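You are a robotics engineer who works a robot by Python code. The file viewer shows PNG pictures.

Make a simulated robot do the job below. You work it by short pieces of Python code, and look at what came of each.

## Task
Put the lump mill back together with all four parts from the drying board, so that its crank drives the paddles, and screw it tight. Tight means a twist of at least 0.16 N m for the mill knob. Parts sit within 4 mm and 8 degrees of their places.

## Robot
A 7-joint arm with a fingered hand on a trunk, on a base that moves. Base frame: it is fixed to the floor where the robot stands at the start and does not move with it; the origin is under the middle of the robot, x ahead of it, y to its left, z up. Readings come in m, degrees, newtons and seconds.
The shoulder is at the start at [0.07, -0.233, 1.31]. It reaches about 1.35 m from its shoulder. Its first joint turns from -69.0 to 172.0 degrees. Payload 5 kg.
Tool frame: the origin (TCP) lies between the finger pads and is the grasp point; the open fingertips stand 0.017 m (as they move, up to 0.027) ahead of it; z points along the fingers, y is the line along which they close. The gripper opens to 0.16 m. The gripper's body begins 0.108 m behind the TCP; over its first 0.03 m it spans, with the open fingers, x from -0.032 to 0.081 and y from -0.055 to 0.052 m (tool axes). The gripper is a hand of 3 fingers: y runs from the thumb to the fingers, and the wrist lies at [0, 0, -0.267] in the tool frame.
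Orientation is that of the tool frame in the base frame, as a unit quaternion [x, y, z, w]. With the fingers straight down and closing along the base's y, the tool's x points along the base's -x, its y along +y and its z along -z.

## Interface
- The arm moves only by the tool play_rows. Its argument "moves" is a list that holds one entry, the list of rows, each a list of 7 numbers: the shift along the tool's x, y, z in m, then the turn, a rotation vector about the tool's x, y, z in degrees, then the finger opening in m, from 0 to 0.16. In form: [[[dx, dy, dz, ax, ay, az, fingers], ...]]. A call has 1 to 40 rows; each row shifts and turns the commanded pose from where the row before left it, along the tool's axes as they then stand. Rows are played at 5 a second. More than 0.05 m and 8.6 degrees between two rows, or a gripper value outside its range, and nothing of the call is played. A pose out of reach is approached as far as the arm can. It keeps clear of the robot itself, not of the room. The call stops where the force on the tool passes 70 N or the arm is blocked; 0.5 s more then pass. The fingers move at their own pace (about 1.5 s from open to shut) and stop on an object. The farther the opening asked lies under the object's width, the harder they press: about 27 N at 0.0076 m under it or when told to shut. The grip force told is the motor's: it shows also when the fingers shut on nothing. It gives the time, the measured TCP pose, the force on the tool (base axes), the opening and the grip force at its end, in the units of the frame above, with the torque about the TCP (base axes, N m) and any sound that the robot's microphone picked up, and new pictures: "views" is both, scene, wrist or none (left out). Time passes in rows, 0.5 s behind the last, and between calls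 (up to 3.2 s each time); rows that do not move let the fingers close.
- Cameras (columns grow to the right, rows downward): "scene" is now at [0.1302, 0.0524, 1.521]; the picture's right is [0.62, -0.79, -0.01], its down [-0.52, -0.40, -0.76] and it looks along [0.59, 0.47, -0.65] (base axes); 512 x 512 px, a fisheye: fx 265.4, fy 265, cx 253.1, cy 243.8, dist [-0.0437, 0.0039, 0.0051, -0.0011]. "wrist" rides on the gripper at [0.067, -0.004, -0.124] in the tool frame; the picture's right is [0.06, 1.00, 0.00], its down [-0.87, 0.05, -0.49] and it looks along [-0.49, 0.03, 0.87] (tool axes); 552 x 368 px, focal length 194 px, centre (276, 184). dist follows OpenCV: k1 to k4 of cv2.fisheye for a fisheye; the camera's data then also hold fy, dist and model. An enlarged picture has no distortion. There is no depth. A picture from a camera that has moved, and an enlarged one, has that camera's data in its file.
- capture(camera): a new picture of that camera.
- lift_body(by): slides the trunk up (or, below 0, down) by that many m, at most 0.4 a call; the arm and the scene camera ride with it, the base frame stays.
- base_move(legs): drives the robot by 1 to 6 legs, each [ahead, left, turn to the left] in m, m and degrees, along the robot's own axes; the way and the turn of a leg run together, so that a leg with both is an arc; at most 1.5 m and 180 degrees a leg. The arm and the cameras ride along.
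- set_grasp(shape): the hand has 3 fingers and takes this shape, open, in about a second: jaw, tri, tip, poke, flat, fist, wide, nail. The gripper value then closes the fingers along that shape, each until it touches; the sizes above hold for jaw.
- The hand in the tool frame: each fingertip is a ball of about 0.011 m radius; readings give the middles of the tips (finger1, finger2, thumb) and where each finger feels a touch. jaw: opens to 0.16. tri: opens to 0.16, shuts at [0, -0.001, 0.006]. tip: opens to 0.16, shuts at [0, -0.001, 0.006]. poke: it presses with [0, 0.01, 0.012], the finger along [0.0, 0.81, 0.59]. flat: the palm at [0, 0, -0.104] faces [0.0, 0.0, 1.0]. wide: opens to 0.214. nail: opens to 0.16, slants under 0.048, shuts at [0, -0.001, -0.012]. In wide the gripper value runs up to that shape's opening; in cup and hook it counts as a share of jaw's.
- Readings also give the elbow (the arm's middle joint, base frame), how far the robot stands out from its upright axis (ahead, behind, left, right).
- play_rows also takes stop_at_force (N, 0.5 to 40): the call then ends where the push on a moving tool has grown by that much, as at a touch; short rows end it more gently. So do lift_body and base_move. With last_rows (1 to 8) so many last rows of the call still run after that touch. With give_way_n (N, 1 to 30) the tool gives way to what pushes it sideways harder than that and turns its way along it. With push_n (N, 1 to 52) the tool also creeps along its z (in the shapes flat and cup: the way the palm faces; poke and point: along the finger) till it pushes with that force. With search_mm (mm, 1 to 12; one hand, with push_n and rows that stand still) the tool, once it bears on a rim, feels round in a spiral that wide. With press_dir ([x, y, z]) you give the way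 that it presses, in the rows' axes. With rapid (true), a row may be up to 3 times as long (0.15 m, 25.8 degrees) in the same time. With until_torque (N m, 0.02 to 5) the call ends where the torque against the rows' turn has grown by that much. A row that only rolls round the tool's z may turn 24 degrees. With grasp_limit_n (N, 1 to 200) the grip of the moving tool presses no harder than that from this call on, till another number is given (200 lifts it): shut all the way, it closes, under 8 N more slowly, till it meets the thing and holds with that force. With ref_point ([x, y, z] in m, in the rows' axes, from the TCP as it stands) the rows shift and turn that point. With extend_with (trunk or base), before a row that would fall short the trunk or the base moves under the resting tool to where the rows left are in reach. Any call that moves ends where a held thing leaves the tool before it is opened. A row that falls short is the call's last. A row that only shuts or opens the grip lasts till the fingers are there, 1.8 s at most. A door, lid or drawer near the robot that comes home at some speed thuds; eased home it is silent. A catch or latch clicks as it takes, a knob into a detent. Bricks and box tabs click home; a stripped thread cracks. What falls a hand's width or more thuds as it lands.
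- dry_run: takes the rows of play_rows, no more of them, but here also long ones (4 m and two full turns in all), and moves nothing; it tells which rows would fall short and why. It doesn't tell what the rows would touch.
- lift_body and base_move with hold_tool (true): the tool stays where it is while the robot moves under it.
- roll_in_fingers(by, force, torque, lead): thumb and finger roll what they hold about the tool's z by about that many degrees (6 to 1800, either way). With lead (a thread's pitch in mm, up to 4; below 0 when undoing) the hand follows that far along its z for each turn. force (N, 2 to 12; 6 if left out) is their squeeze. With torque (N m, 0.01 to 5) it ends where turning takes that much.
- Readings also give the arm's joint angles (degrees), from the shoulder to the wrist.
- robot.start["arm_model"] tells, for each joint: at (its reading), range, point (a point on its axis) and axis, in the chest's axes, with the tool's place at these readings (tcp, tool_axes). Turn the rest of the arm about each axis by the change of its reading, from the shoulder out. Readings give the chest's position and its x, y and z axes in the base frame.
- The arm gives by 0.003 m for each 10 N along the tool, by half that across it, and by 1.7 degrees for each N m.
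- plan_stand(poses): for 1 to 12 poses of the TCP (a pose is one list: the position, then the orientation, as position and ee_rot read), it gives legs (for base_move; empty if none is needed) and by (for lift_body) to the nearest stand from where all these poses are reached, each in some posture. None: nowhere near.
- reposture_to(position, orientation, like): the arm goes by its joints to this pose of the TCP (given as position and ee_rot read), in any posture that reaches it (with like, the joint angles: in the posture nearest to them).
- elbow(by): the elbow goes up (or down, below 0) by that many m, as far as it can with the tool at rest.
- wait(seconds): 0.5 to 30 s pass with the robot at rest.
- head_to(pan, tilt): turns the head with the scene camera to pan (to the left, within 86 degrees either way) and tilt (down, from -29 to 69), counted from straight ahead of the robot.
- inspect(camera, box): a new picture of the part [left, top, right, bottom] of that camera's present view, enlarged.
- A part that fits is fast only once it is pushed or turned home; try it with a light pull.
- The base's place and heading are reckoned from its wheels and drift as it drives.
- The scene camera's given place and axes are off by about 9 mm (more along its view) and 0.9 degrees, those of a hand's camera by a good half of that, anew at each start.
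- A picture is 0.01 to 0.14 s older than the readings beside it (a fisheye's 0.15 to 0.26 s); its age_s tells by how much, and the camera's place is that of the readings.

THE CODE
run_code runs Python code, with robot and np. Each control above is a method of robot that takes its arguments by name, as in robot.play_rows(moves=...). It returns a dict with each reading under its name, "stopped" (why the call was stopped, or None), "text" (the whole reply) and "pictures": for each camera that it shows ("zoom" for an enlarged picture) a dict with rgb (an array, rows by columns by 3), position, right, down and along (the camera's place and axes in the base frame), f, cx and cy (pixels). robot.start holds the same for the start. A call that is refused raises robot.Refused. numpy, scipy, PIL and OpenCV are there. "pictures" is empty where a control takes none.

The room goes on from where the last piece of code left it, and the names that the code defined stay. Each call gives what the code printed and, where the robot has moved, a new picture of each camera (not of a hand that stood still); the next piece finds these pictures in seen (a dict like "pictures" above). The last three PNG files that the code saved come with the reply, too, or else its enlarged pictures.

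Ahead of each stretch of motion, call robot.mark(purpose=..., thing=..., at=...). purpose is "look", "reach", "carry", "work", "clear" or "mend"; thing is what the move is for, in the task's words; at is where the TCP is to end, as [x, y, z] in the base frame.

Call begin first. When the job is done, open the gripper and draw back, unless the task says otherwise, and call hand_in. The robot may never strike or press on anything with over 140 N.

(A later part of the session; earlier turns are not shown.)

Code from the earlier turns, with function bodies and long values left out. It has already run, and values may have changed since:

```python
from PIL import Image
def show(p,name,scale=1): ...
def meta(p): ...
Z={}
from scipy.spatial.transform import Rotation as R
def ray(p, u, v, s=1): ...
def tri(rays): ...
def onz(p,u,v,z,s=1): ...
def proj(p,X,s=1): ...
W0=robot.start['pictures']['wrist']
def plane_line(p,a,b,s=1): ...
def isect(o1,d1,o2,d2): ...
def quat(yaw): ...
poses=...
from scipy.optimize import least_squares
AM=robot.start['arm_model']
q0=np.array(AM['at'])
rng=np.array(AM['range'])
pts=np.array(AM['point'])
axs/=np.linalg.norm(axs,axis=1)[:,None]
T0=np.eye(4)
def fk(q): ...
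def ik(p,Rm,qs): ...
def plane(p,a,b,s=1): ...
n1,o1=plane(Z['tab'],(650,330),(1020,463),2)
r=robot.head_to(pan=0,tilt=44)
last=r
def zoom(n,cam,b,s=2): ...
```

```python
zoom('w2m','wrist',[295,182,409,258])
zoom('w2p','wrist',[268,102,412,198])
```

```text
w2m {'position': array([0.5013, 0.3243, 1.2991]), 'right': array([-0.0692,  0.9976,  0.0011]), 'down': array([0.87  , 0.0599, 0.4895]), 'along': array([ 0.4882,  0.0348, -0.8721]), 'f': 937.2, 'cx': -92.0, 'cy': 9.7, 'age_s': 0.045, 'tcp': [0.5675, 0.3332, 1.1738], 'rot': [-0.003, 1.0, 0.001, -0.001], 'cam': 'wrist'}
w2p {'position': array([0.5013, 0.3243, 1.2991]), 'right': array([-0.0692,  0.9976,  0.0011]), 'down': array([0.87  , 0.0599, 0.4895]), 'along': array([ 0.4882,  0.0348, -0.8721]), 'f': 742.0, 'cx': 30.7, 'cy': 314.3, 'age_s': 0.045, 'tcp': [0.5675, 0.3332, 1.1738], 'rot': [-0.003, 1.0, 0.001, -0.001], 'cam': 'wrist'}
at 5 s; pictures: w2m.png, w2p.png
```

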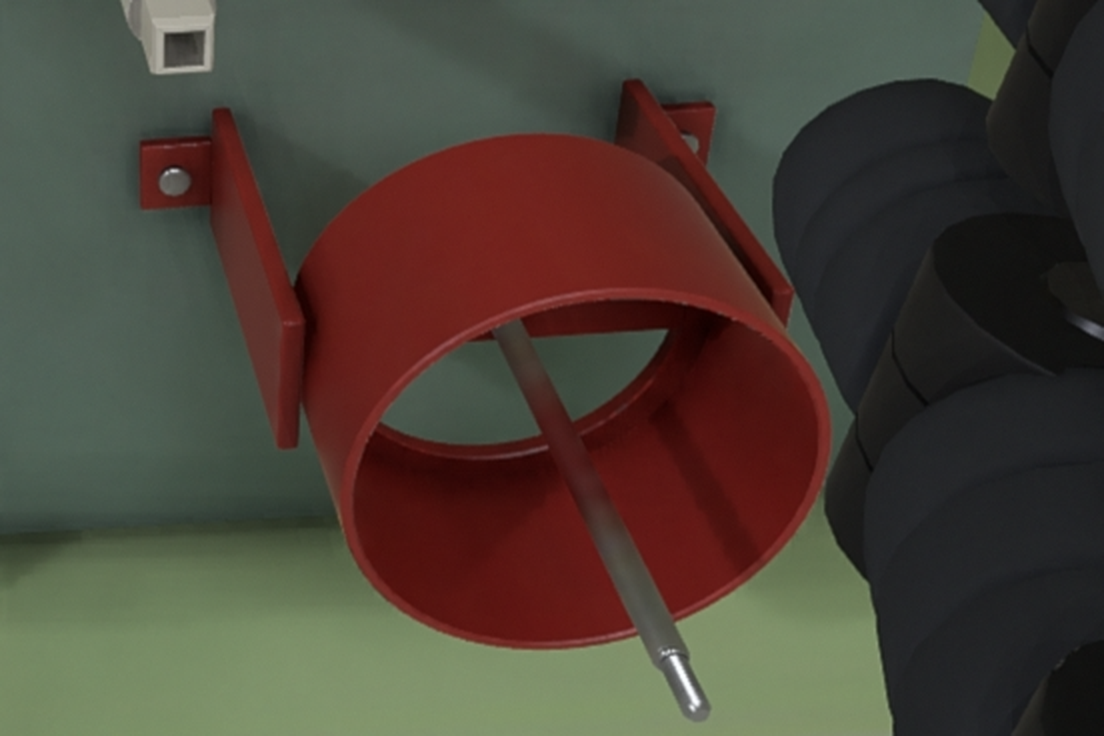

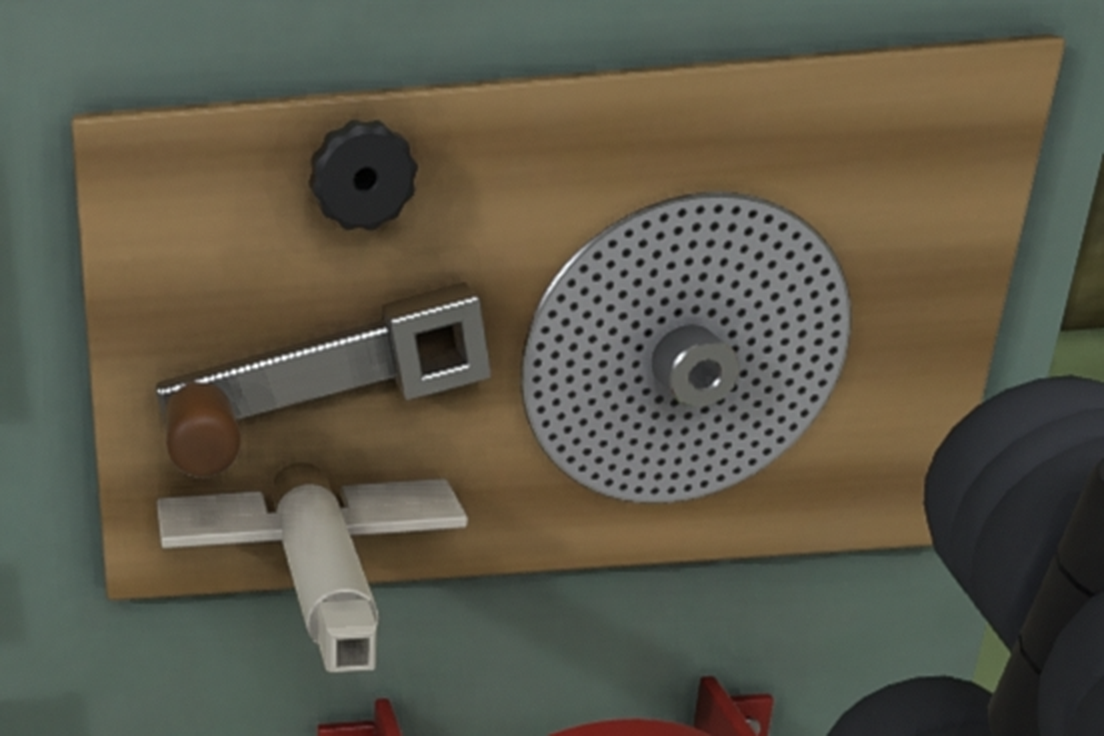

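```python
for n in ['mill','parts','disc','tab']: Z[n]['cam']='scene';Z[n]['stand']=1
for n in ['w1','w2']: Z[n]['cam']='wrist';Z[n]['stand']=1
OBS=[]
def ob(n,**kw):
    for k,v in kw.items(): OBS.append((n,k,v[0],v[1],v[2] if len(v)>2 else 1.5))
ob('parts',bNR=(580,993,3),bFR=(871,541,3),scrR=(697,263),knob=(301,736),hub=(76,401),rot=(590,209),kFL=(291,511,2),kFR=(392,533,2),kNR=(362,602,2),kNL=(258,580,2))
ob('w1',bNR=(897,103,3),bFR=(779,375,3),scrR=(861,462,2),knob=(1092,131,2))
ob('disc',bFL=(443,243,3),bNL=(85,603,3),hub=(592,474),knob=(818,810))
ob('mill',scrR=(699,824),tip=(484,129),sh=(483,172,2),rot=(591,769),hub=(75,961))
ob('s2p',bNR=(893,903,3),bFR=(712,364,3),scrR=(324,190),knob=(504,816),rot=(511,167),kFL=(268,613,2),kFR=(377,585,2),kNR=(421,668,2),kNL=(311,699,2))
ob('s2d',bFL=(114,302,3),bNL=(135,863,3),scrR=(883,20),scrL=(325,74),hub=(545,444))
ob('s2m',scrR=(786,755),scrL=(219,810),rot=(970,732),tip=(494,147),sh=(495,196,2))
ob('w2p',bNR=(73,119,2),bFR=(108,600,2),bNL=(1064,39,2),knob=(365,179),hub=(705,374),rot=(352,651),kNR=(391,319,2),kNL=(478,296,2),kFL=(490,377,2),kFR=(405,400,2))
ob('w2m',scrR=(175,181),rot=(184,49),tip=(697,708),sh=(670,655,2))
ob('mill',scrL=(230,652,4))
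def camfix(p,c):
    # c: dict of corrections
    M=np.array([p['right'],p['down'],p['along']]).T
    U,_,Vt=np.linalg.svd(M);M=U@Vt
    k=c['w'] if p['cam']=='wrist' else c['s']
    pos=p['position']+M@k[:3];M=M@R.from_rotvec(k[3:]).as_matrix()
    if p.get('stand')==1:
        Rz=R.from_euler('z',c['b'][2]).as_matrix();pos=Rz@pos+np.r_[c['b'][:2],0];M=Rz@M
    q=dict(p);q['position']=pos;q['right'],q['down'],q['along']=M.T
    return q
PT={}
LEVEL=[['bNR','bFR','bFL','bNL'],['scrR','scrL'],['kFL','kFR','kNR','kNL']]
VERT=[['tip','sh']]
def bundle(verbose=True,posesig=0.0004):
    global C,PT
    names=sorted({o[1] for o in OBS});views=sorted({o[0] for o in OBS})
    X0=[PT[k] if k in PT else tri([ray(Z[o[0]],o[2],o[3],2) for o in OBS if o[1]==k])[0] for k in names]
    x0=np.r_[np.zeros(15),np.ravel(X0)]
    def un(x): return {'w':x[:6],'s':x[6:12],'b':x[12:15]},dict(zip(names,x[15:].reshape(-1,3)))
    def f(x):
        c,X=un(x);cams={v:camfix(Z[v],c) for v in views};res=[]
        for v,k,u,w,s in OBS:
            p=cams[v];d=np.linalg.norm(X[k]-p['position'])
            sg=np.hypot(s,2*p['f']*posesig/d) if p['cam']=='wrist' else s
            res+=list((proj(p,X[k],2)-[u,w])/sg)
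        res+=list(c['w'][:3]/.004)+list(c['w'][3:]/np.radians(.45))+list(c['s'][:3]/.007)+list(c['s'][3:]/np.radians(.7))+list(c['b']/[.015,.015,.02])
        for g in LEVEL:
            res+=[(X[k][2]-X[g[0]][2])/.0004 for k in g[1:]]
        for g in VERT:
            for k in g[1:]: res+=list((X[k]-X[g[0]])[:2]/.0002)
        res+=list(((X['scrR']+X['scrL'])/2-X['tip'])[:2]/.0004)
        return np.array(res)
    s=least_squares(f,x0,x_scale=0.001,loss='soft_l1',f_scale=2)
    C,PT=un(s.x);cov=np.linalg.inv(s.jac.T@s.jac);sd=np.sqrt(np.diag(cov))
    if verbose:
        print('rms',np.sqrt(np.mean(s.fun**2)),'w',C['w'],sd[:6],'s',C['s'],'b',C['b'])
        for i,k in enumerate(names): print(k,PT[k],sd[15+3*i:18+3*i]*1000)
        rr=s.fun[:2*len(OBS)].reshape(-1,2)
        for o,e in zip(OBS,rr):
            if np.abs(e).max()>2: print('  res',o,e)
bundle()
```

```text
rms 0.4654432585484481 w [ 0.0034 -0.0012  0.0028 -0.0012 -0.0111  0.0049] [0.0034 0.0036 0.0041 0.0038 0.0041 0.0045] s [-0.0008 -0.0067 -0.0093 -0.0023 -0.0016 -0.0044] b [-0.005   0.0029  0.0007]
bFL [0.7129 0.6507 0.8217] [5.9252 4.2579 6.51  ]
bFR [0.7547 0.3567 0.8218] [6.3105 4.4461 6.4909]
bNL [0.5474 0.6269 0.8217] [4.4337 3.3703 6.5213]
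bNR [0.5887 0.3333 0.8217] [4.8643 3.754  6.4958]
hub [0.6502 0.5392 0.8428] [5.2542 3.6787 6.4189]
kFL [0.6561 0.4718 0.8399] [5.3277 3.717  6.3862]
kFR [0.6653 0.4462 0.8399] [5.4239 3.7899 6.3911]
kNL [0.6309 0.4628 0.84  ] [5.1084 3.6018 6.3907]
kNR [0.6403 0.4372 0.8401] [5.2094 3.6836 6.3914]
knob [0.5958 0.4212 0.8429] [4.8461 3.5002 6.3443]
rot [0.7056 0.4193 0.9366] [5.7246 4.0033 5.6843]
scrL [0.7956 0.6035 0.8213] [6.4782 4.4655 6.5939]
scrR [0.8181 0.453  0.8212] [6.7199 4.5266 6.5844]
sh [0.8068 0.5281 1.011 ] [6.5653 4.4411 5.257 ]
tip [0.8068 0.5281 1.0245] [6.5643 4.4394 5.169 ]
at 5 s; pictures: none, as the robot has not moved
```

```python
def cf(n): return camfix(Z[n],C)
def circ_fit(obs,c0,r0,fixc=None):
    # obs: list of (view,u,v) on a horizontal circle
    def f(x):
        c=x[:2] if fixc is None else fixc[:2]
        out=[np.linalg.norm(onz(cf(n),u,v,x[2],2)[:2]-c)-x[3] for n,u,v in obs]
        return np.r_[out,1e-4*(x[:3]-c0)]*1000
    s=least_squares(f,np.r_[c0,r0],x_scale=.001);return s.x,np.abs(s.fun).max()
c=PT['tip']
print('rim outer',circ_fit([('s2m',260,385),('s2m',737,385),('s2m',498,538),('s2m',470,238),('w2m',340,497),('w2m',831,430),('w2m',620,288),('w2m',550,651)],np.r_[c[:2],.95],.055))
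print('rim inner',circ_fit([('s2m',272,385),('s2m',725,385),('s2m',498,529),('s2m',470,246),('w2m',353,497),('w2m',816,430),('w2m',620,301),('w2m',550,641)],np.r_[c[:2],.95],.055))
print('ledge inner top',circ_fit([('s2m',460,449),('s2m',560,450),('s2m',380,477),('s2m',630,475),('w2m',490,458),('w2m',400,444),('w2m',620,412),('w2m',660,373)],np.r_[c[:2],.89],.048,c))
print('bottom outer',circ_fit([('s2m',500,739),('s2m',350,700),('s2m',660,694),('w2m',540,134),('w2m',400,171)],np.r_[c[:2],.89],.048,c))
print('disc',circ_fit([('s2d',328,497),('s2d',768,492),('s2d',548,326),('s2d',548,672),('w2p',523,375),('w2p',851,315),('w2p',715,194),('w2p',660,503)],np.r_[PT['hub'][:2],.825],.05))
def width(n,a,b,X):
    p=cf(n);return np.linalg.norm(onz(p,*a,X[2],2)-onz(p,*b,X[2],2))
print('hub',width('s2d',(500,445),(592,445),PT['hub']),'hole',width('s2d',(525,444),(566,444),PT['hub']))
print('post',width('s2m',(478,205),(513,205),PT['sh']),'thread',width('s2m',(481,160),(508,160),PT['tip']))
print('knob',width('s2p',(432,816),(574,816),PT['knob']),'hole',width('s2p',(488,816),(521,816),PT['knob']))
p=cf('s2p')
sq=[onz(p,*uv,PT['rot'][2],2) for uv in [(477,152),(534,147),(545,182),(486,187)]];print('sq',np.array(sq),[np.linalg.norm(sq[i]-sq[i-1]) for i in range(4)])
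sq=[onz(p,*uv,PT['rot'][2],2) for uv in [(488,156),(526,153),(535,179),(496,182)]];print('bore',[np.linalg.norm(sq[i]-sq[i-1]) for i in range(4)])
sq=[onz(p,*uv,PT['kFL'][2],2) for uv in [(304,625),(364,608),(387,656),(326,673)]];print('socket',np.mean(sq,0),[np.linalg.norm(sq[i]-sq[i-1]) for i in range(4)])
def zat(n,u,v,xy):
    o,d=ray(cf(n),u,v,2);t=((np.array(xy[:2])-o[:2])@d[:2])/(d[:2]@d[:2]);return o+t*d
print('shoulder',zat('s2p',506,226,PT['rot']),width('s2p',(459,228),(551,228),[0,0,.92]))
print('tube bottom',zat('s2p',483,448,PT['rot']))
print('paddle',tri([ray(cf('s2p'),283,417,2),ray(cf('w2p'),467,524,2)]),tri([ray(cf('s2p'),690,382,2),ray(cf('w2p'),163,545,2)]))
print('paddle bottom',tri([ray(cf('s2p'),281,516,2),ray(cf('w2p'),446,480,2)]))
print('handle top',tri([ray(cf('s2p'),668,477,2),ray(cf('w2p'),203,438,2)]))
```

```text
rim outer (array([0.8076, 0.5281, 0.9563, 0.0579]), np.float64(0.8676463368902585))
rim inner (array([0.8079, 0.5282, 0.9559, 0.0547]), np.float64(0.8335115574308188))
ledge inner top (array([0.8068, 0.5281, 0.8974, 0.0481]), np.float64(0.8565679910524162))
bottom outer (array([0.8068, 0.5281, 0.8893, 0.0549]), np.float64(0.8002783448532933))
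disc (array([0.6504, 0.539 , 0.825 , 0.0528]), np.float64(0.2703088990112512))
hub 0.021732481259781163 hole 0.009687526370814221
post 0.008083394668197514 thread 0.006161386016293557
knob 0.031374839452900684 hole 0.007291322575984586
sq [[0.7105 0.4267 0.9366]
 [0.7123 0.4137 0.9366]
 [0.7009 0.4121 0.9366]
 [0.6991 0.4253 0.9366]] [np.float64(0.011459050160967117), np.float64(0.013072738204449555), np.float64(0.011528514294953678), np.float64(0.013391882172253785)]
bore [np.float64(0.008548633891125678), np.float64(0.008682066472722865), np.float64(0.008586259332922352), np.float64(0.008843202551854418)]
socket [0.6481 0.4543 0.8399] [np.float64(0.014936688811407991), np.float64(0.01507646511376791), np.float64(0.01507366320489135), np.float64(0.01511762331880964)]
shoulder [0.7056 0.4191 0.9182] 0.020869736851314824
tube bottom [0.7056 0.4192 0.8432]
paddle (array([0.6993, 0.4681, 0.8604]), [9.380318681208027e-05, 9.38031868117803e-05]) (array([0.7133, 0.3705, 0.859 ]), [0.00034597926633906935, 0.00034597926633894846])
paddle bottom (array([0.698, 0.468, 0.827]), [0.0004990748334308421, 0.000499074833430906])
handle top (array([0.6719, 0.3796, 0.8698]), [0.0011592641574702115, 0.001159264157470147])
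at 5 s; pictures: none, as the robot has not moved
```

```python
from scipy.spatial.transform import Slerp
from scipy.interpolate import PchipInterpolator
def Rt(yaw): return R.from_quat(quat(yaw))
def pose(): return np.array(last['position']),R.from_quat(last['ee_rot'])
GRIP=0.16
def rows_from(p0,r0,ps,rs,gs):
    rows=[]
    for p,r,g in zip(ps,rs,gs):
        rows.append([*map(float,r0.inv().apply(p-p0)),*map(float,np.degrees((r0.inv()*r).as_rotvec())),float(g)]);p0,r0=p,r
    return rows
def path(wps,rot=None,g=None,step=0.035,astep=7.5,rspan=(0,1),gspan=(0,1),n=None,ease=True):
    p0,r0=pose();W=np.array([p0]+[np.array(w,float) for w in wps]);rot=r0 if rot is None else rot;g=GRIP if g is None else g
    s=np.r_[0,np.cumsum(np.maximum(np.linalg.norm(np.diff(W,axis=0),axis=1),1e-6))]
    fp=PchipInterpolator(s/s[-1],W);ang=np.degrees((r0.inv()*rot).magnitude())
    k=1.5 if ease else 1
    if n is None: n=int(np.ceil(max(k*s[-1]/step,k*ang/astep/(rspan[1]-rspan[0]),1)))
    t=np.arange(1,n+1)/n;u=3*t**2-2*t**3 if ease else t
    sl=Slerp([0,1],R.concatenate([r0,rot]))
    fr=np.clip((u-rspan[0])/(rspan[1]-rspan[0]),0,1);fg=np.clip((t-gspan[0])/(gspan[1]-gspan[0]),0,1)
    return rows_from(p0,r0,fp(u),sl(fr),GRIP+(g-GRIP)*fg)
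def play(rows,**kw):
    global last,GRIP
    last=robot.play_rows(moves=[rows],**kw);GRIP=rows[-1][6];rep();return last
def rep():
    skip=('trunk travel','robot x','stands out','chest axes','head pan','elbow','shape')
    print('\n'.join(l for l in last['text'].split('\n') if not l.startswith(skip)))
def wz(n,X,half=46,s=2,cam='wrist'):
    p=robot.capture(camera=cam)['pictures'][cam];p['cam']=cam
    u,v=proj(camfix(p,C),X)
    if cam=='wrist':
        hw,hh=half*1.5,half;u=np.clip(u,hw,552-hw);v=np.clip(v,hh,368-hh)
    else: hw=hh=half
    return zoom(n,cam,[u-hw,v-hh,u+hw,v+hh],s)
robot.mark(purpose='reach',thing='sieve disc',at=[0.650,0.536,0.843])
play(path([[0.640,0.515,1.05]],Rt(0),0.09))
wz('w3m',[.807,.528,.93],56);wz('w3p',[.65,.48,.85],62)
```

```text
clock: 7.7
position: [0.6376, 0.5157, 1.0497]
ee_rot: [0.001, 1.0, -0.003, 0.0]
force: [-0.7, 0.0, -0.8]
wrist_torque: [0.0, -0.02, 0.01]
grip_width: 0.089
grip_force: 0.1
fingertips: [[0.0152, 0.055, 0.006], [-0.0147, 0.0555, 0.0055], [-0.0005, -0.0559, 0.0046]]
joint angles: [118.1, 18.6, -115.0, 108.5, -67.3, 20.1, 88.7]
joints allow a turn about the tool's z of: [80.0, -270.0]
chest position: [-0.0569, 0.5048, 1.3097]
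w3m {'position': array([0.5714, 0.5099, 1.1758]), 'right': array([-0.0611,  0.9982, -0.0046]), 'down': array([0.8688, 0.0554, 0.4921]), 'along': array([ 0.4915,  0.0261, -0.8705]), 'f': 636.0, 'cx': 266.1, 'cy': 19.7, 'age_s': 0.021, 'tcp': [0.6376, 0.5157, 1.0497], 'rot': [0.001, 1.0, -0.003, 0.0], 'cam': 'wrist'}
w3p {'position': array([0.5714, 0.5099, 1.1758]), 'right': array([-0.0611,  0.9982, -0.0046]), 'down': array([0.8688, 0.0554, 0.4921]), 'along': array([ 0.4915,  0.0261, -0.8705]), 'f': 574.4, 'cx': 338.3, 'cy': 353.2, 'age_s': 0.021, 'tcp': [0.6376, 0.5157, 1.0497], 'rot': [0.001, 1.0, -0.003, 0.0], 'cam': 'wrist'}
at 8 s; pictures: scene, wrist, w3m.png, w3p.png
```

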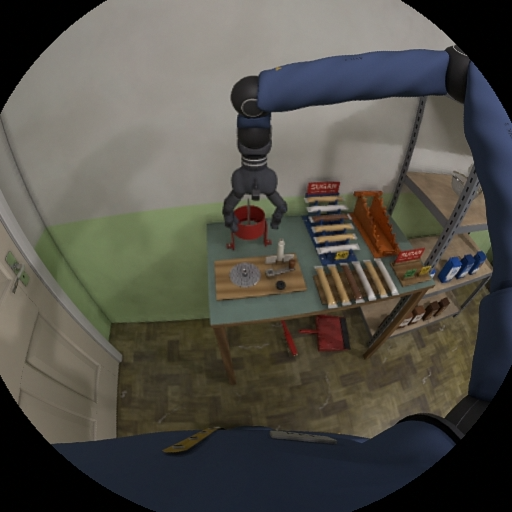

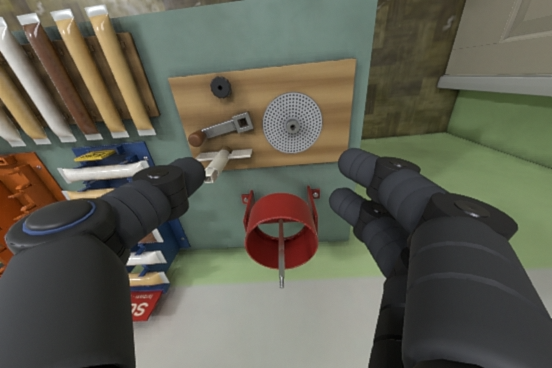

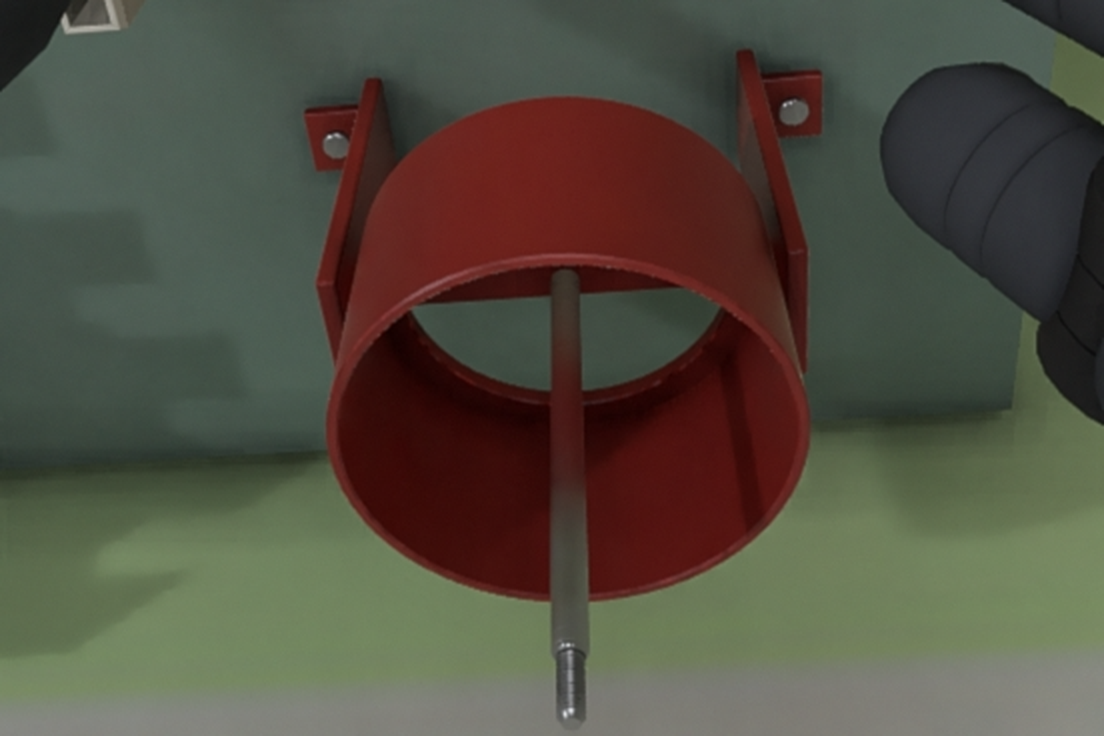

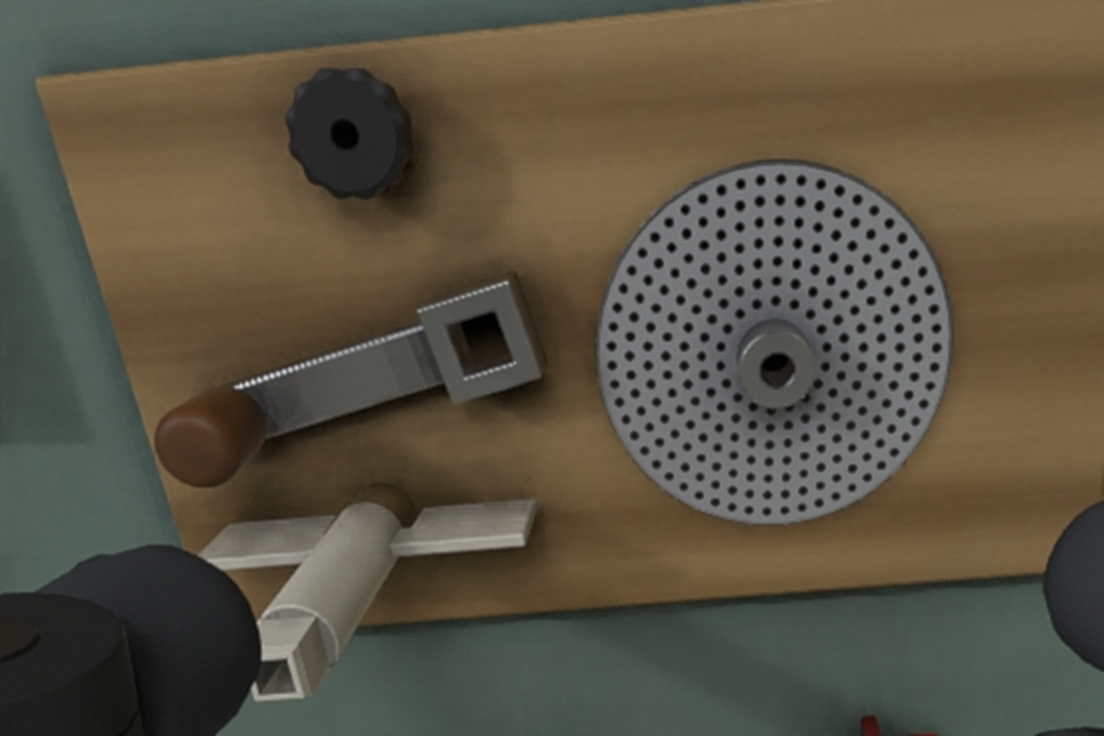

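```python
ob('w3m',scrR=(335,144,2),scrL=(794,110),tip=(571,716),sh=(571,652,2))
ob('w3p',bNR=(37,80,2),knob=(344,134),hub=(777,369),rot=(276,677),kNR=(417,312,2),kNL=(509,281,2),kFL=(541,376,2),kFR=(453,404,2))
bundle()
zoom('s3h','scene',[210,150,300,240])
zoom('w3f','wrist',[150,110,402,278])
```

```text
rms 0.5434351304187164 w [ 0.0089  0.0046  0.0083 -0.0024 -0.0034 -0.008 ] [0.0024 0.003  0.0047 0.0026 0.0017 0.0022] s [-0.0025 -0.0074 -0.0086 -0.0018 -0.0121 -0.0145] b [ 0.0029 -0.0006  0.0009]
bFL [0.7178 0.663  0.8157] [2.2077 2.4609 5.3361]
bFR [0.7643 0.3671 0.8158] [1.951  2.6177 5.3351]
bNL [0.5511 0.6365 0.8157] [1.9331 2.0358 5.328 ]
bNR [0.5971 0.3411 0.8157] [1.7635 2.2988 5.3171]
hub [0.6558 0.5494 0.8375] [1.8448 2.2479 5.3527]
kFL [0.6629 0.4816 0.8344] [1.7891 2.3099 5.2996]
kFR [0.6726 0.4559 0.8343] [1.7841 2.3425 5.3072]
kNL [0.6375 0.4722 0.8345] [1.777  2.2633 5.3027]
kNR [0.6474 0.4465 0.8345] [1.7691 2.3016 5.3041]
knob [0.603  0.4298 0.8371] [1.7606 2.2291 5.2635]
rot [0.7138 0.4295 0.9316] [1.8057 2.4317 5.2474]
scrL [0.8014 0.6165 0.8158] [2.1519 2.4459 5.5451]
scrR [0.8264 0.465  0.8157] [1.9826 2.6143 5.5321]
sh [0.8139 0.5406 1.0072] [2.0436 2.5955 5.306 ]
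tip [0.8139 0.5406 1.0208] [2.0392 2.5903 5.2912]
s3h {'position': array([0.0858, 0.5053, 1.5151]), 'right': array([ 0.0074, -1.    , -0.0024]), 'down': array([-0.698 , -0.0034, -0.7161]), 'along': array([ 0.716,  0.007, -0.698]), 'f': 1413.8, 'cx': 244.7, 'cy': 531.8, 'age_s': 0.234, 'tcp': [0.6376, 0.5157, 1.0497], 'rot': [0.001, 1.0, -0.003, 0.0], 'cam': 'scene'}
w3f {'position': array([0.5714, 0.5099, 1.1758]), 'right': array([-0.0611,  0.9982, -0.0046]), 'down': array([0.8688, 0.0554, 0.4921]), 'along': array([ 0.4915,  0.0261, -0.8705]), 'f': 424.0, 'cx': 276.0, 'cy': 162.1, 'age_s': 0.021, 'tcp': [0.6376, 0.5157, 1.0497], 'rot': [0.001, 1.0, -0.003, 0.0], 'cam': 'wrist'}
at 8 s; pictures: s3h.png, w3f.png
```

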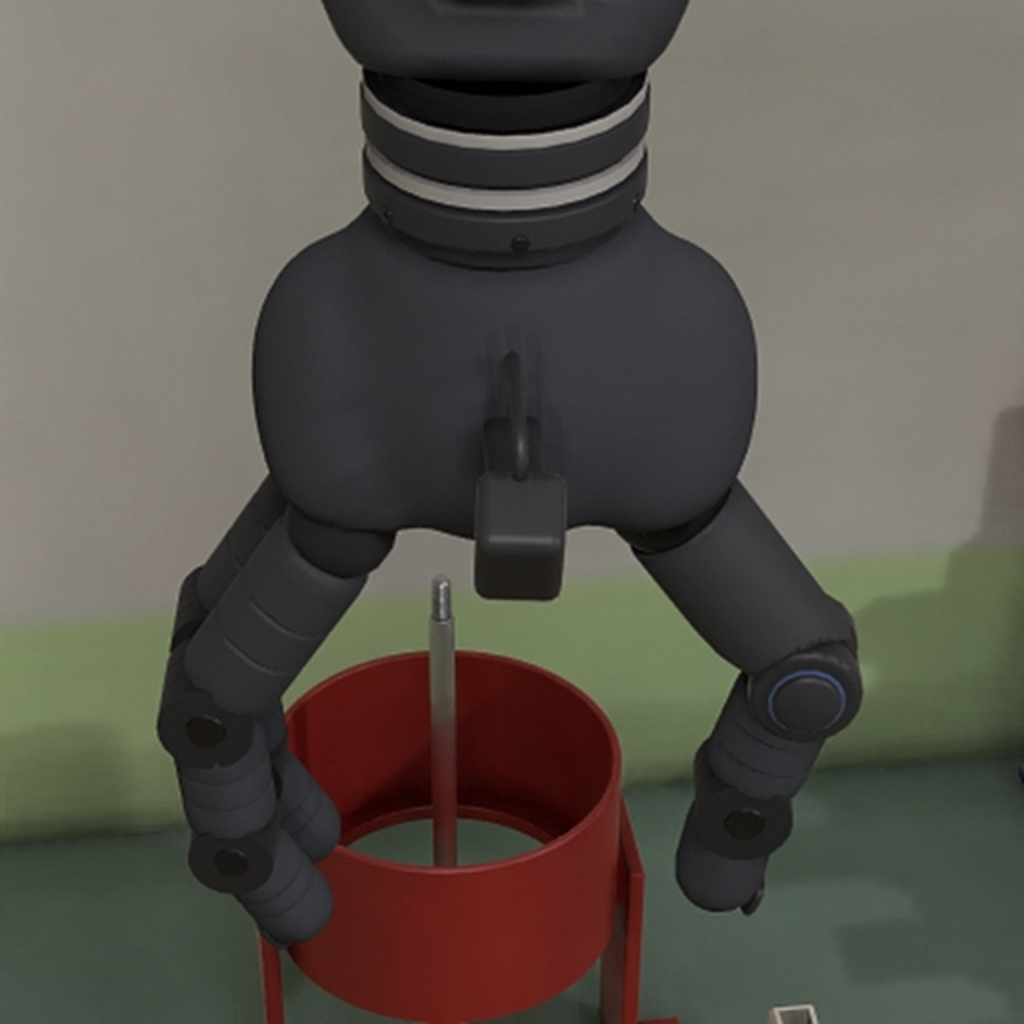

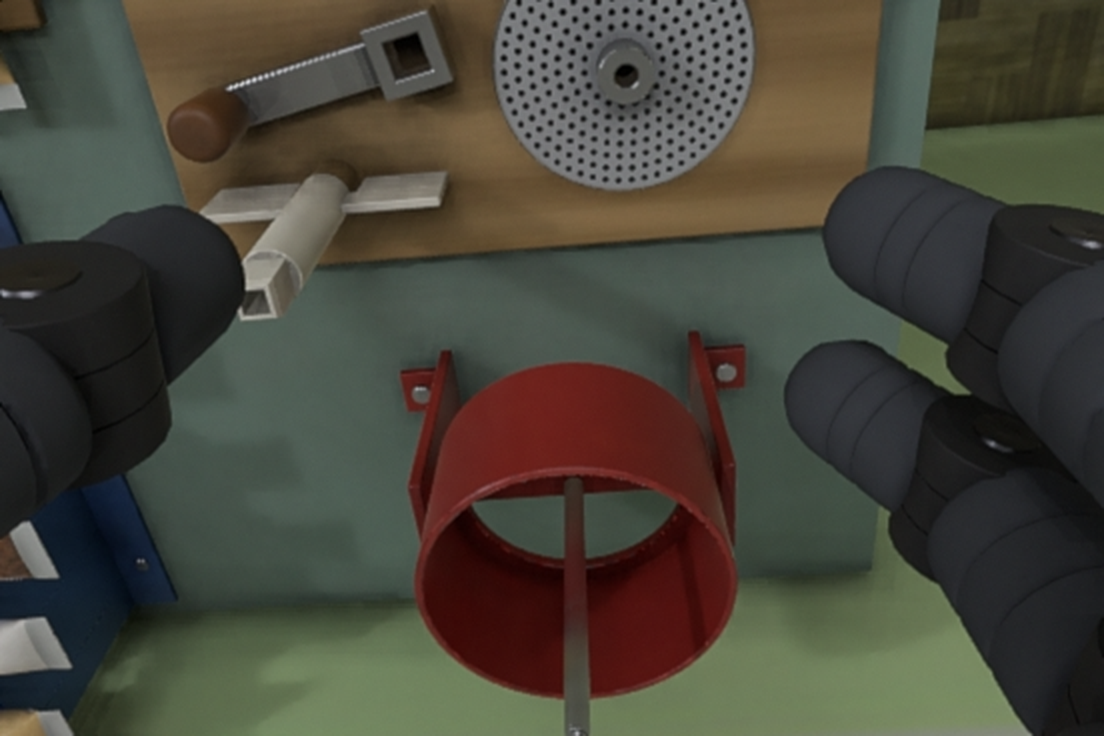

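```python
SIL=[]
def sil(n,i,pts,st=None):
    st=st or last
    c=np.array(st['position'])+R.from_quat(st['ee_rot']).apply(st['fingertips'][i])
    for u,v in pts: SIL.append((n,c,u,v))
sil('w3f',0,[(823,235),(838,193),(880,167),(835,272)])
sil('w3f',1,[(785,400),(800,360),(845,340),(797,437)])
sil('w3f',2,[(244,277),(225,232),(175,205),(228,325)])
sil('s3h',0,[(333,905),(318,936),(288,947)])
sil('s3h',2,[(676,868),(690,900),(718,911)])
from PIL import ImageDraw
def overlay(n,items,name=None,s=2):
    p=cf(n);im=Image.fromarray(p['rgb']).resize((p['rgb'].shape[1]*s,p['rgb'].shape[0]*s),Image.LANCZOS);d=ImageDraw.Draw(im)
    for it in items:
        it=np.atleast_2d(it)
        uv=[tuple(proj(p,X,s)) for X in it]
        if len(uv)==1: u,v=uv[0];d.line([u-6,v,u+6,v],fill='yellow');d.line([u,v-6,u,v+6],fill='yellow')
        else: d.line(uv,fill='lime')
    im.save((name or n+'_o')+'.png')
def circle(c,r,nrm=(0,0,1)):
    nrm=np.array(nrm,float);nrm/=np.linalg.norm(nrm);a=np.cross(nrm,[0.3,1,0.1]);a/=np.linalg.norm(a);b=np.cross(nrm,a);t=np.linspace(0,2*np.pi,49)[:,None]
    return np.array(c)+r*(np.cos(t)*a+np.sin(t)*b)
def bundle(verbose=True,posesig=0.0004,rotsig=0.0015):
    global C,PT
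    names=sorted({o[1] for o in OBS});views=sorted({o[0] for o in OBS}|{o[0] for o in SIL})
    X0=[PT[k] if k in PT else tri([ray(Z[o[0]],o[2],o[3],2) for o in OBS if o[1]==k])[0] for k in names]
    x0=np.r_[np.zeros(15),.011,np.ravel(X0)]
    def un(x): return {'w':x[:6],'s':x[6:12],'b':x[12:15],'r':x[15]},dict(zip(names,x[16:].reshape(-1,3)))
    def f(x):
        c,X=un(x);cams={v:camfix(Z[v],c) for v in views};res=[]
        for v,k,u,w,s in OBS:
            p=cams[v];d=np.linalg.norm(X[k]-p['position'])
            sg=np.hypot(s,2*p['f']*posesig/d) if p['cam']=='wrist' else s
            res+=list((proj(p,X[k],2)-[u,w])/sg)
        for v,cc,u,w in SIL:
            o,d=ray(cams[v],u,w,2);res.append((np.linalg.norm(np.cross(cc-o,d))-c['r'])/.0008)
        res+=list(c['w'][:3]/.004)+list(c['w'][3:]/np.radians(.45))+list(c['s'][:3]/.007)+list(c['s'][3:]/np.radians(.7))+list(c['b']/[.015,.015,.02])+[(c['r']-.011)/.001]
        for g in LEVEL:
            res+=[(X[k][2]-X[g[0]][2])/.0004 for k in g[1:]]
        for g in VERT:
            for k in g[1:]: res+=list((X[k]-X[g[0]])[:2]/.0002)
        res+=list(((X['scrR']+X['scrL'])/2-X['tip'])[:2]/.0004)
        return np.array(res)
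    s=least_squares(f,x0,x_scale=0.001,loss='soft_l1',f_scale=2)
    C,PT=un(s.x);cov=np.linalg.inv(s.jac.T@s.jac);sd=np.sqrt(np.diag(cov))
    if verbose:
        print('rms',np.sqrt(np.mean(s.fun**2)),C)
        for i,k in enumerate(names): print(k,PT[k],np.round(sd[16+3*i:19+3*i]*1000,1))
        rr=s.fun[:2*len(OBS)].reshape(-1,2)
        for o,e in zip(OBS,rr):
            if np.abs(e).max()>2: print('  res',o,e)
        print('sil',np.round(s.fun[2*len(OBS):2*len(OBS)+len(SIL)],1))
bundle()
def tips(st=None):
    st=st or last
    return np.array(st['position'])+R.from_quat(st['ee_rot']).apply(st['fingertips'])
for n in ['w3f','s3h']:
    overlay(n,[circle(t,C['r'],t-cf(n)['position']) for t in tips()]+[PT[k] for k in ['tip','hub','rot','scrL','scrR']])
```

```text
rms 0.6603763946418053 {'w': array([ 0.0067, -0.0034,  0.0161, -0.0021, -0.0055, -0.0062]), 's': array([ 0.0003, -0.0008, -0.0036, -0.0053, -0.0116, -0.0132]), 'b': array([-0.0001,  0.0009,  0.0001]), 'r': np.float64(0.011567154033787634)}
bFL [0.7148 0.6597 0.805 ] [1.3 0.9 1.8]
bFR [0.7609 0.3637 0.8051] [1.3 0.8 1.8]
bNL [0.5486 0.6335 0.805 ] [1.  0.7 1.8]
bNR [0.5937 0.338  0.805 ] [1.  0.7 1.8]
hub [0.6531 0.5463 0.8264] [0.9 0.5 1.8]
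kFL [0.6599 0.4784 0.8235] [0.9 0.5 1.7]
kFR [0.6696 0.4527 0.8235] [1.  0.6 1.7]
kNL [0.6346 0.469  0.8236] [0.9 0.5 1.7]
kNR [0.6444 0.4433 0.8237] [1.  0.6 1.7]
knob [0.5998 0.4267 0.8267] [0.9 0.5 1.7]
rot [0.7108 0.4262 0.9209] [0.9 0.5 1.5]
scrL [0.799  0.6133 0.8042] [1.1 0.6 2. ]
scrR [0.8237 0.4616 0.8042] [1.1 0.7 2. ]
sh [0.8114 0.5373 0.9961] [1.1 0.5 1.7]
tip [0.8114 0.5373 1.0097] [1.1 0.5 1.6]
  res ('parts', 'kNR', 362, 602, 2) [-0.6741  2.1947]
sil [ 0.1 -0.4 -1.7 -0.   0.6 -0.1 -1.9  0.6  0.2  0.6  0.6 -0.3  0.4 -0.
 -0.6  0.3  0.8  0.6]
at 8 s; pictures: w3f_o.png, s3h_o.png
```

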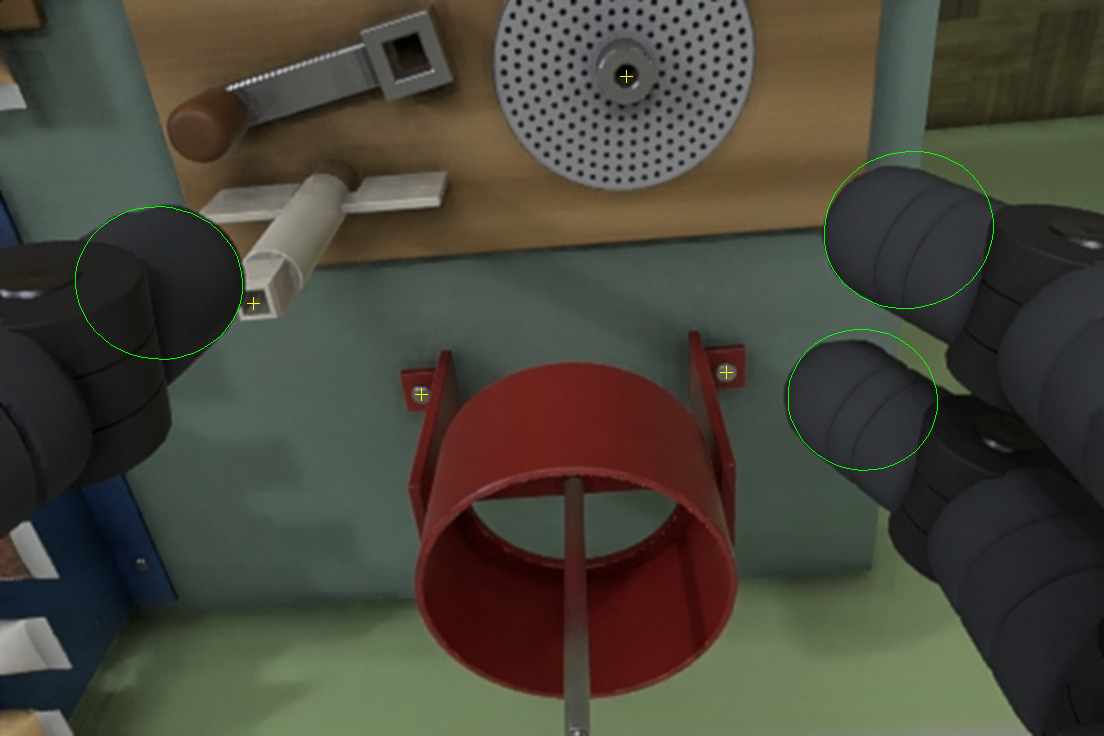

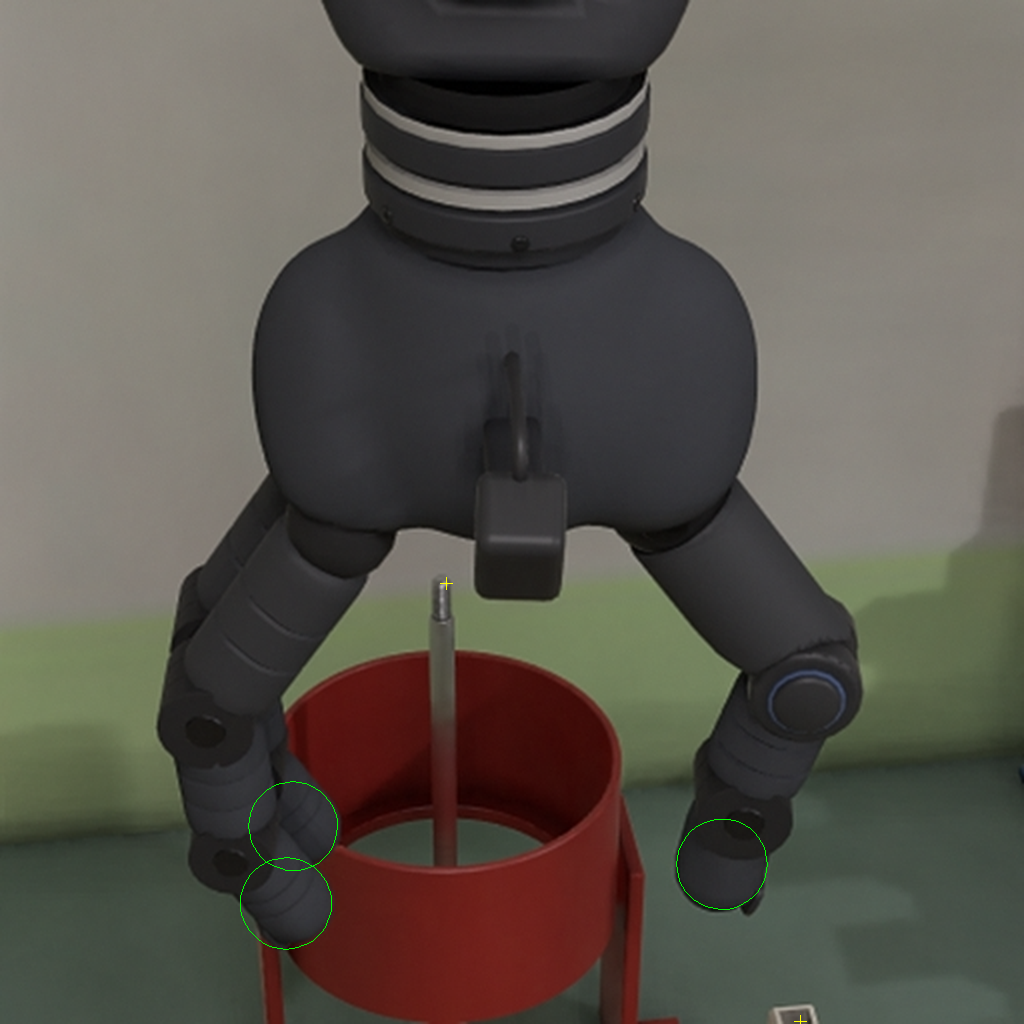

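```python
play(path([[0.653,0.5435,0.885]],Rt(0),0.04))
wz('w4',[.66,.52,.83],92);wz('w4b',PT['hub'],40)
wz('s4h',np.array(last['position'])+[0,0,.03],40,cam='scene')
```

```text
clock: 9.7
position: [0.6543, 0.5447, 0.8865]
ee_rot: [0.0, 1.0, 0.001, 0.001]
force: [0.7, -0.5, 0.0]
wrist_torque: [0.05, -0.02, 0.03]
grip_width: 0.0406
grip_force: 0.0
fingertips: [[0.0145, 0.0301, 0.0062], [-0.0153, 0.0305, 0.0062], [-0.0001, -0.0293, 0.0048]]
joint angles: [106.2, 13.6, -120.5, 102.9, -60.7, 9.2, 88.1]
joints allow a turn about the tool's z of: [90.0, -270.0]
chest position: [-0.055, 0.504, 1.3096]
w4 {'position': array([0.5887, 0.5376, 1.011 ]), 'right': array([-0.06  ,  0.9982,  0.0035]), 'down': array([0.8683, 0.0505, 0.4934]), 'along': array([ 0.4923,  0.0327, -0.8698]), 'f': 387.1, 'cx': 338.0, 'cy': 240.0, 'age_s': 0.03, 'tcp': [0.6543, 0.5447, 0.8865], 'rot': [0.0, 1.0, 0.001, 0.001], 'cam': 'wrist'}
w4b {'position': array([0.5887, 0.5376, 1.011 ]), 'right': array([-0.06  ,  0.9982,  0.0035]), 'down': array([0.8683, 0.0505, 0.4934]), 'along': array([ 0.4923,  0.0327, -0.8698]), 'f': 890.4, 'cx': 285.2, 'cy': 345.0, 'age_s': 0.03, 'tcp': [0.6543, 0.5447, 0.8865], 'rot': [0.0, 1.0, 0.001, 0.001], 'cam': 'wrist'}
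s4h {'position': array([0.0863, 0.5056, 1.5159]), 'right': array([ 0.0073, -1.    , -0.0022]), 'down': array([-0.6983, -0.0036, -0.7158]), 'along': array([ 0.7158,  0.0068, -0.6983]), 'f': 1656.8, 'cx': 308.1, 'cy': 202.6, 'age_s': 0.243, 'tcp': [0.6543, 0.5447, 0.8865], 'rot': [0.0, 1.0, 0.001, 0.001], 'cam': 'scene'}
at 10 s; pictures: scene, wrist, w4.png, w4b.png, s4h.png
```

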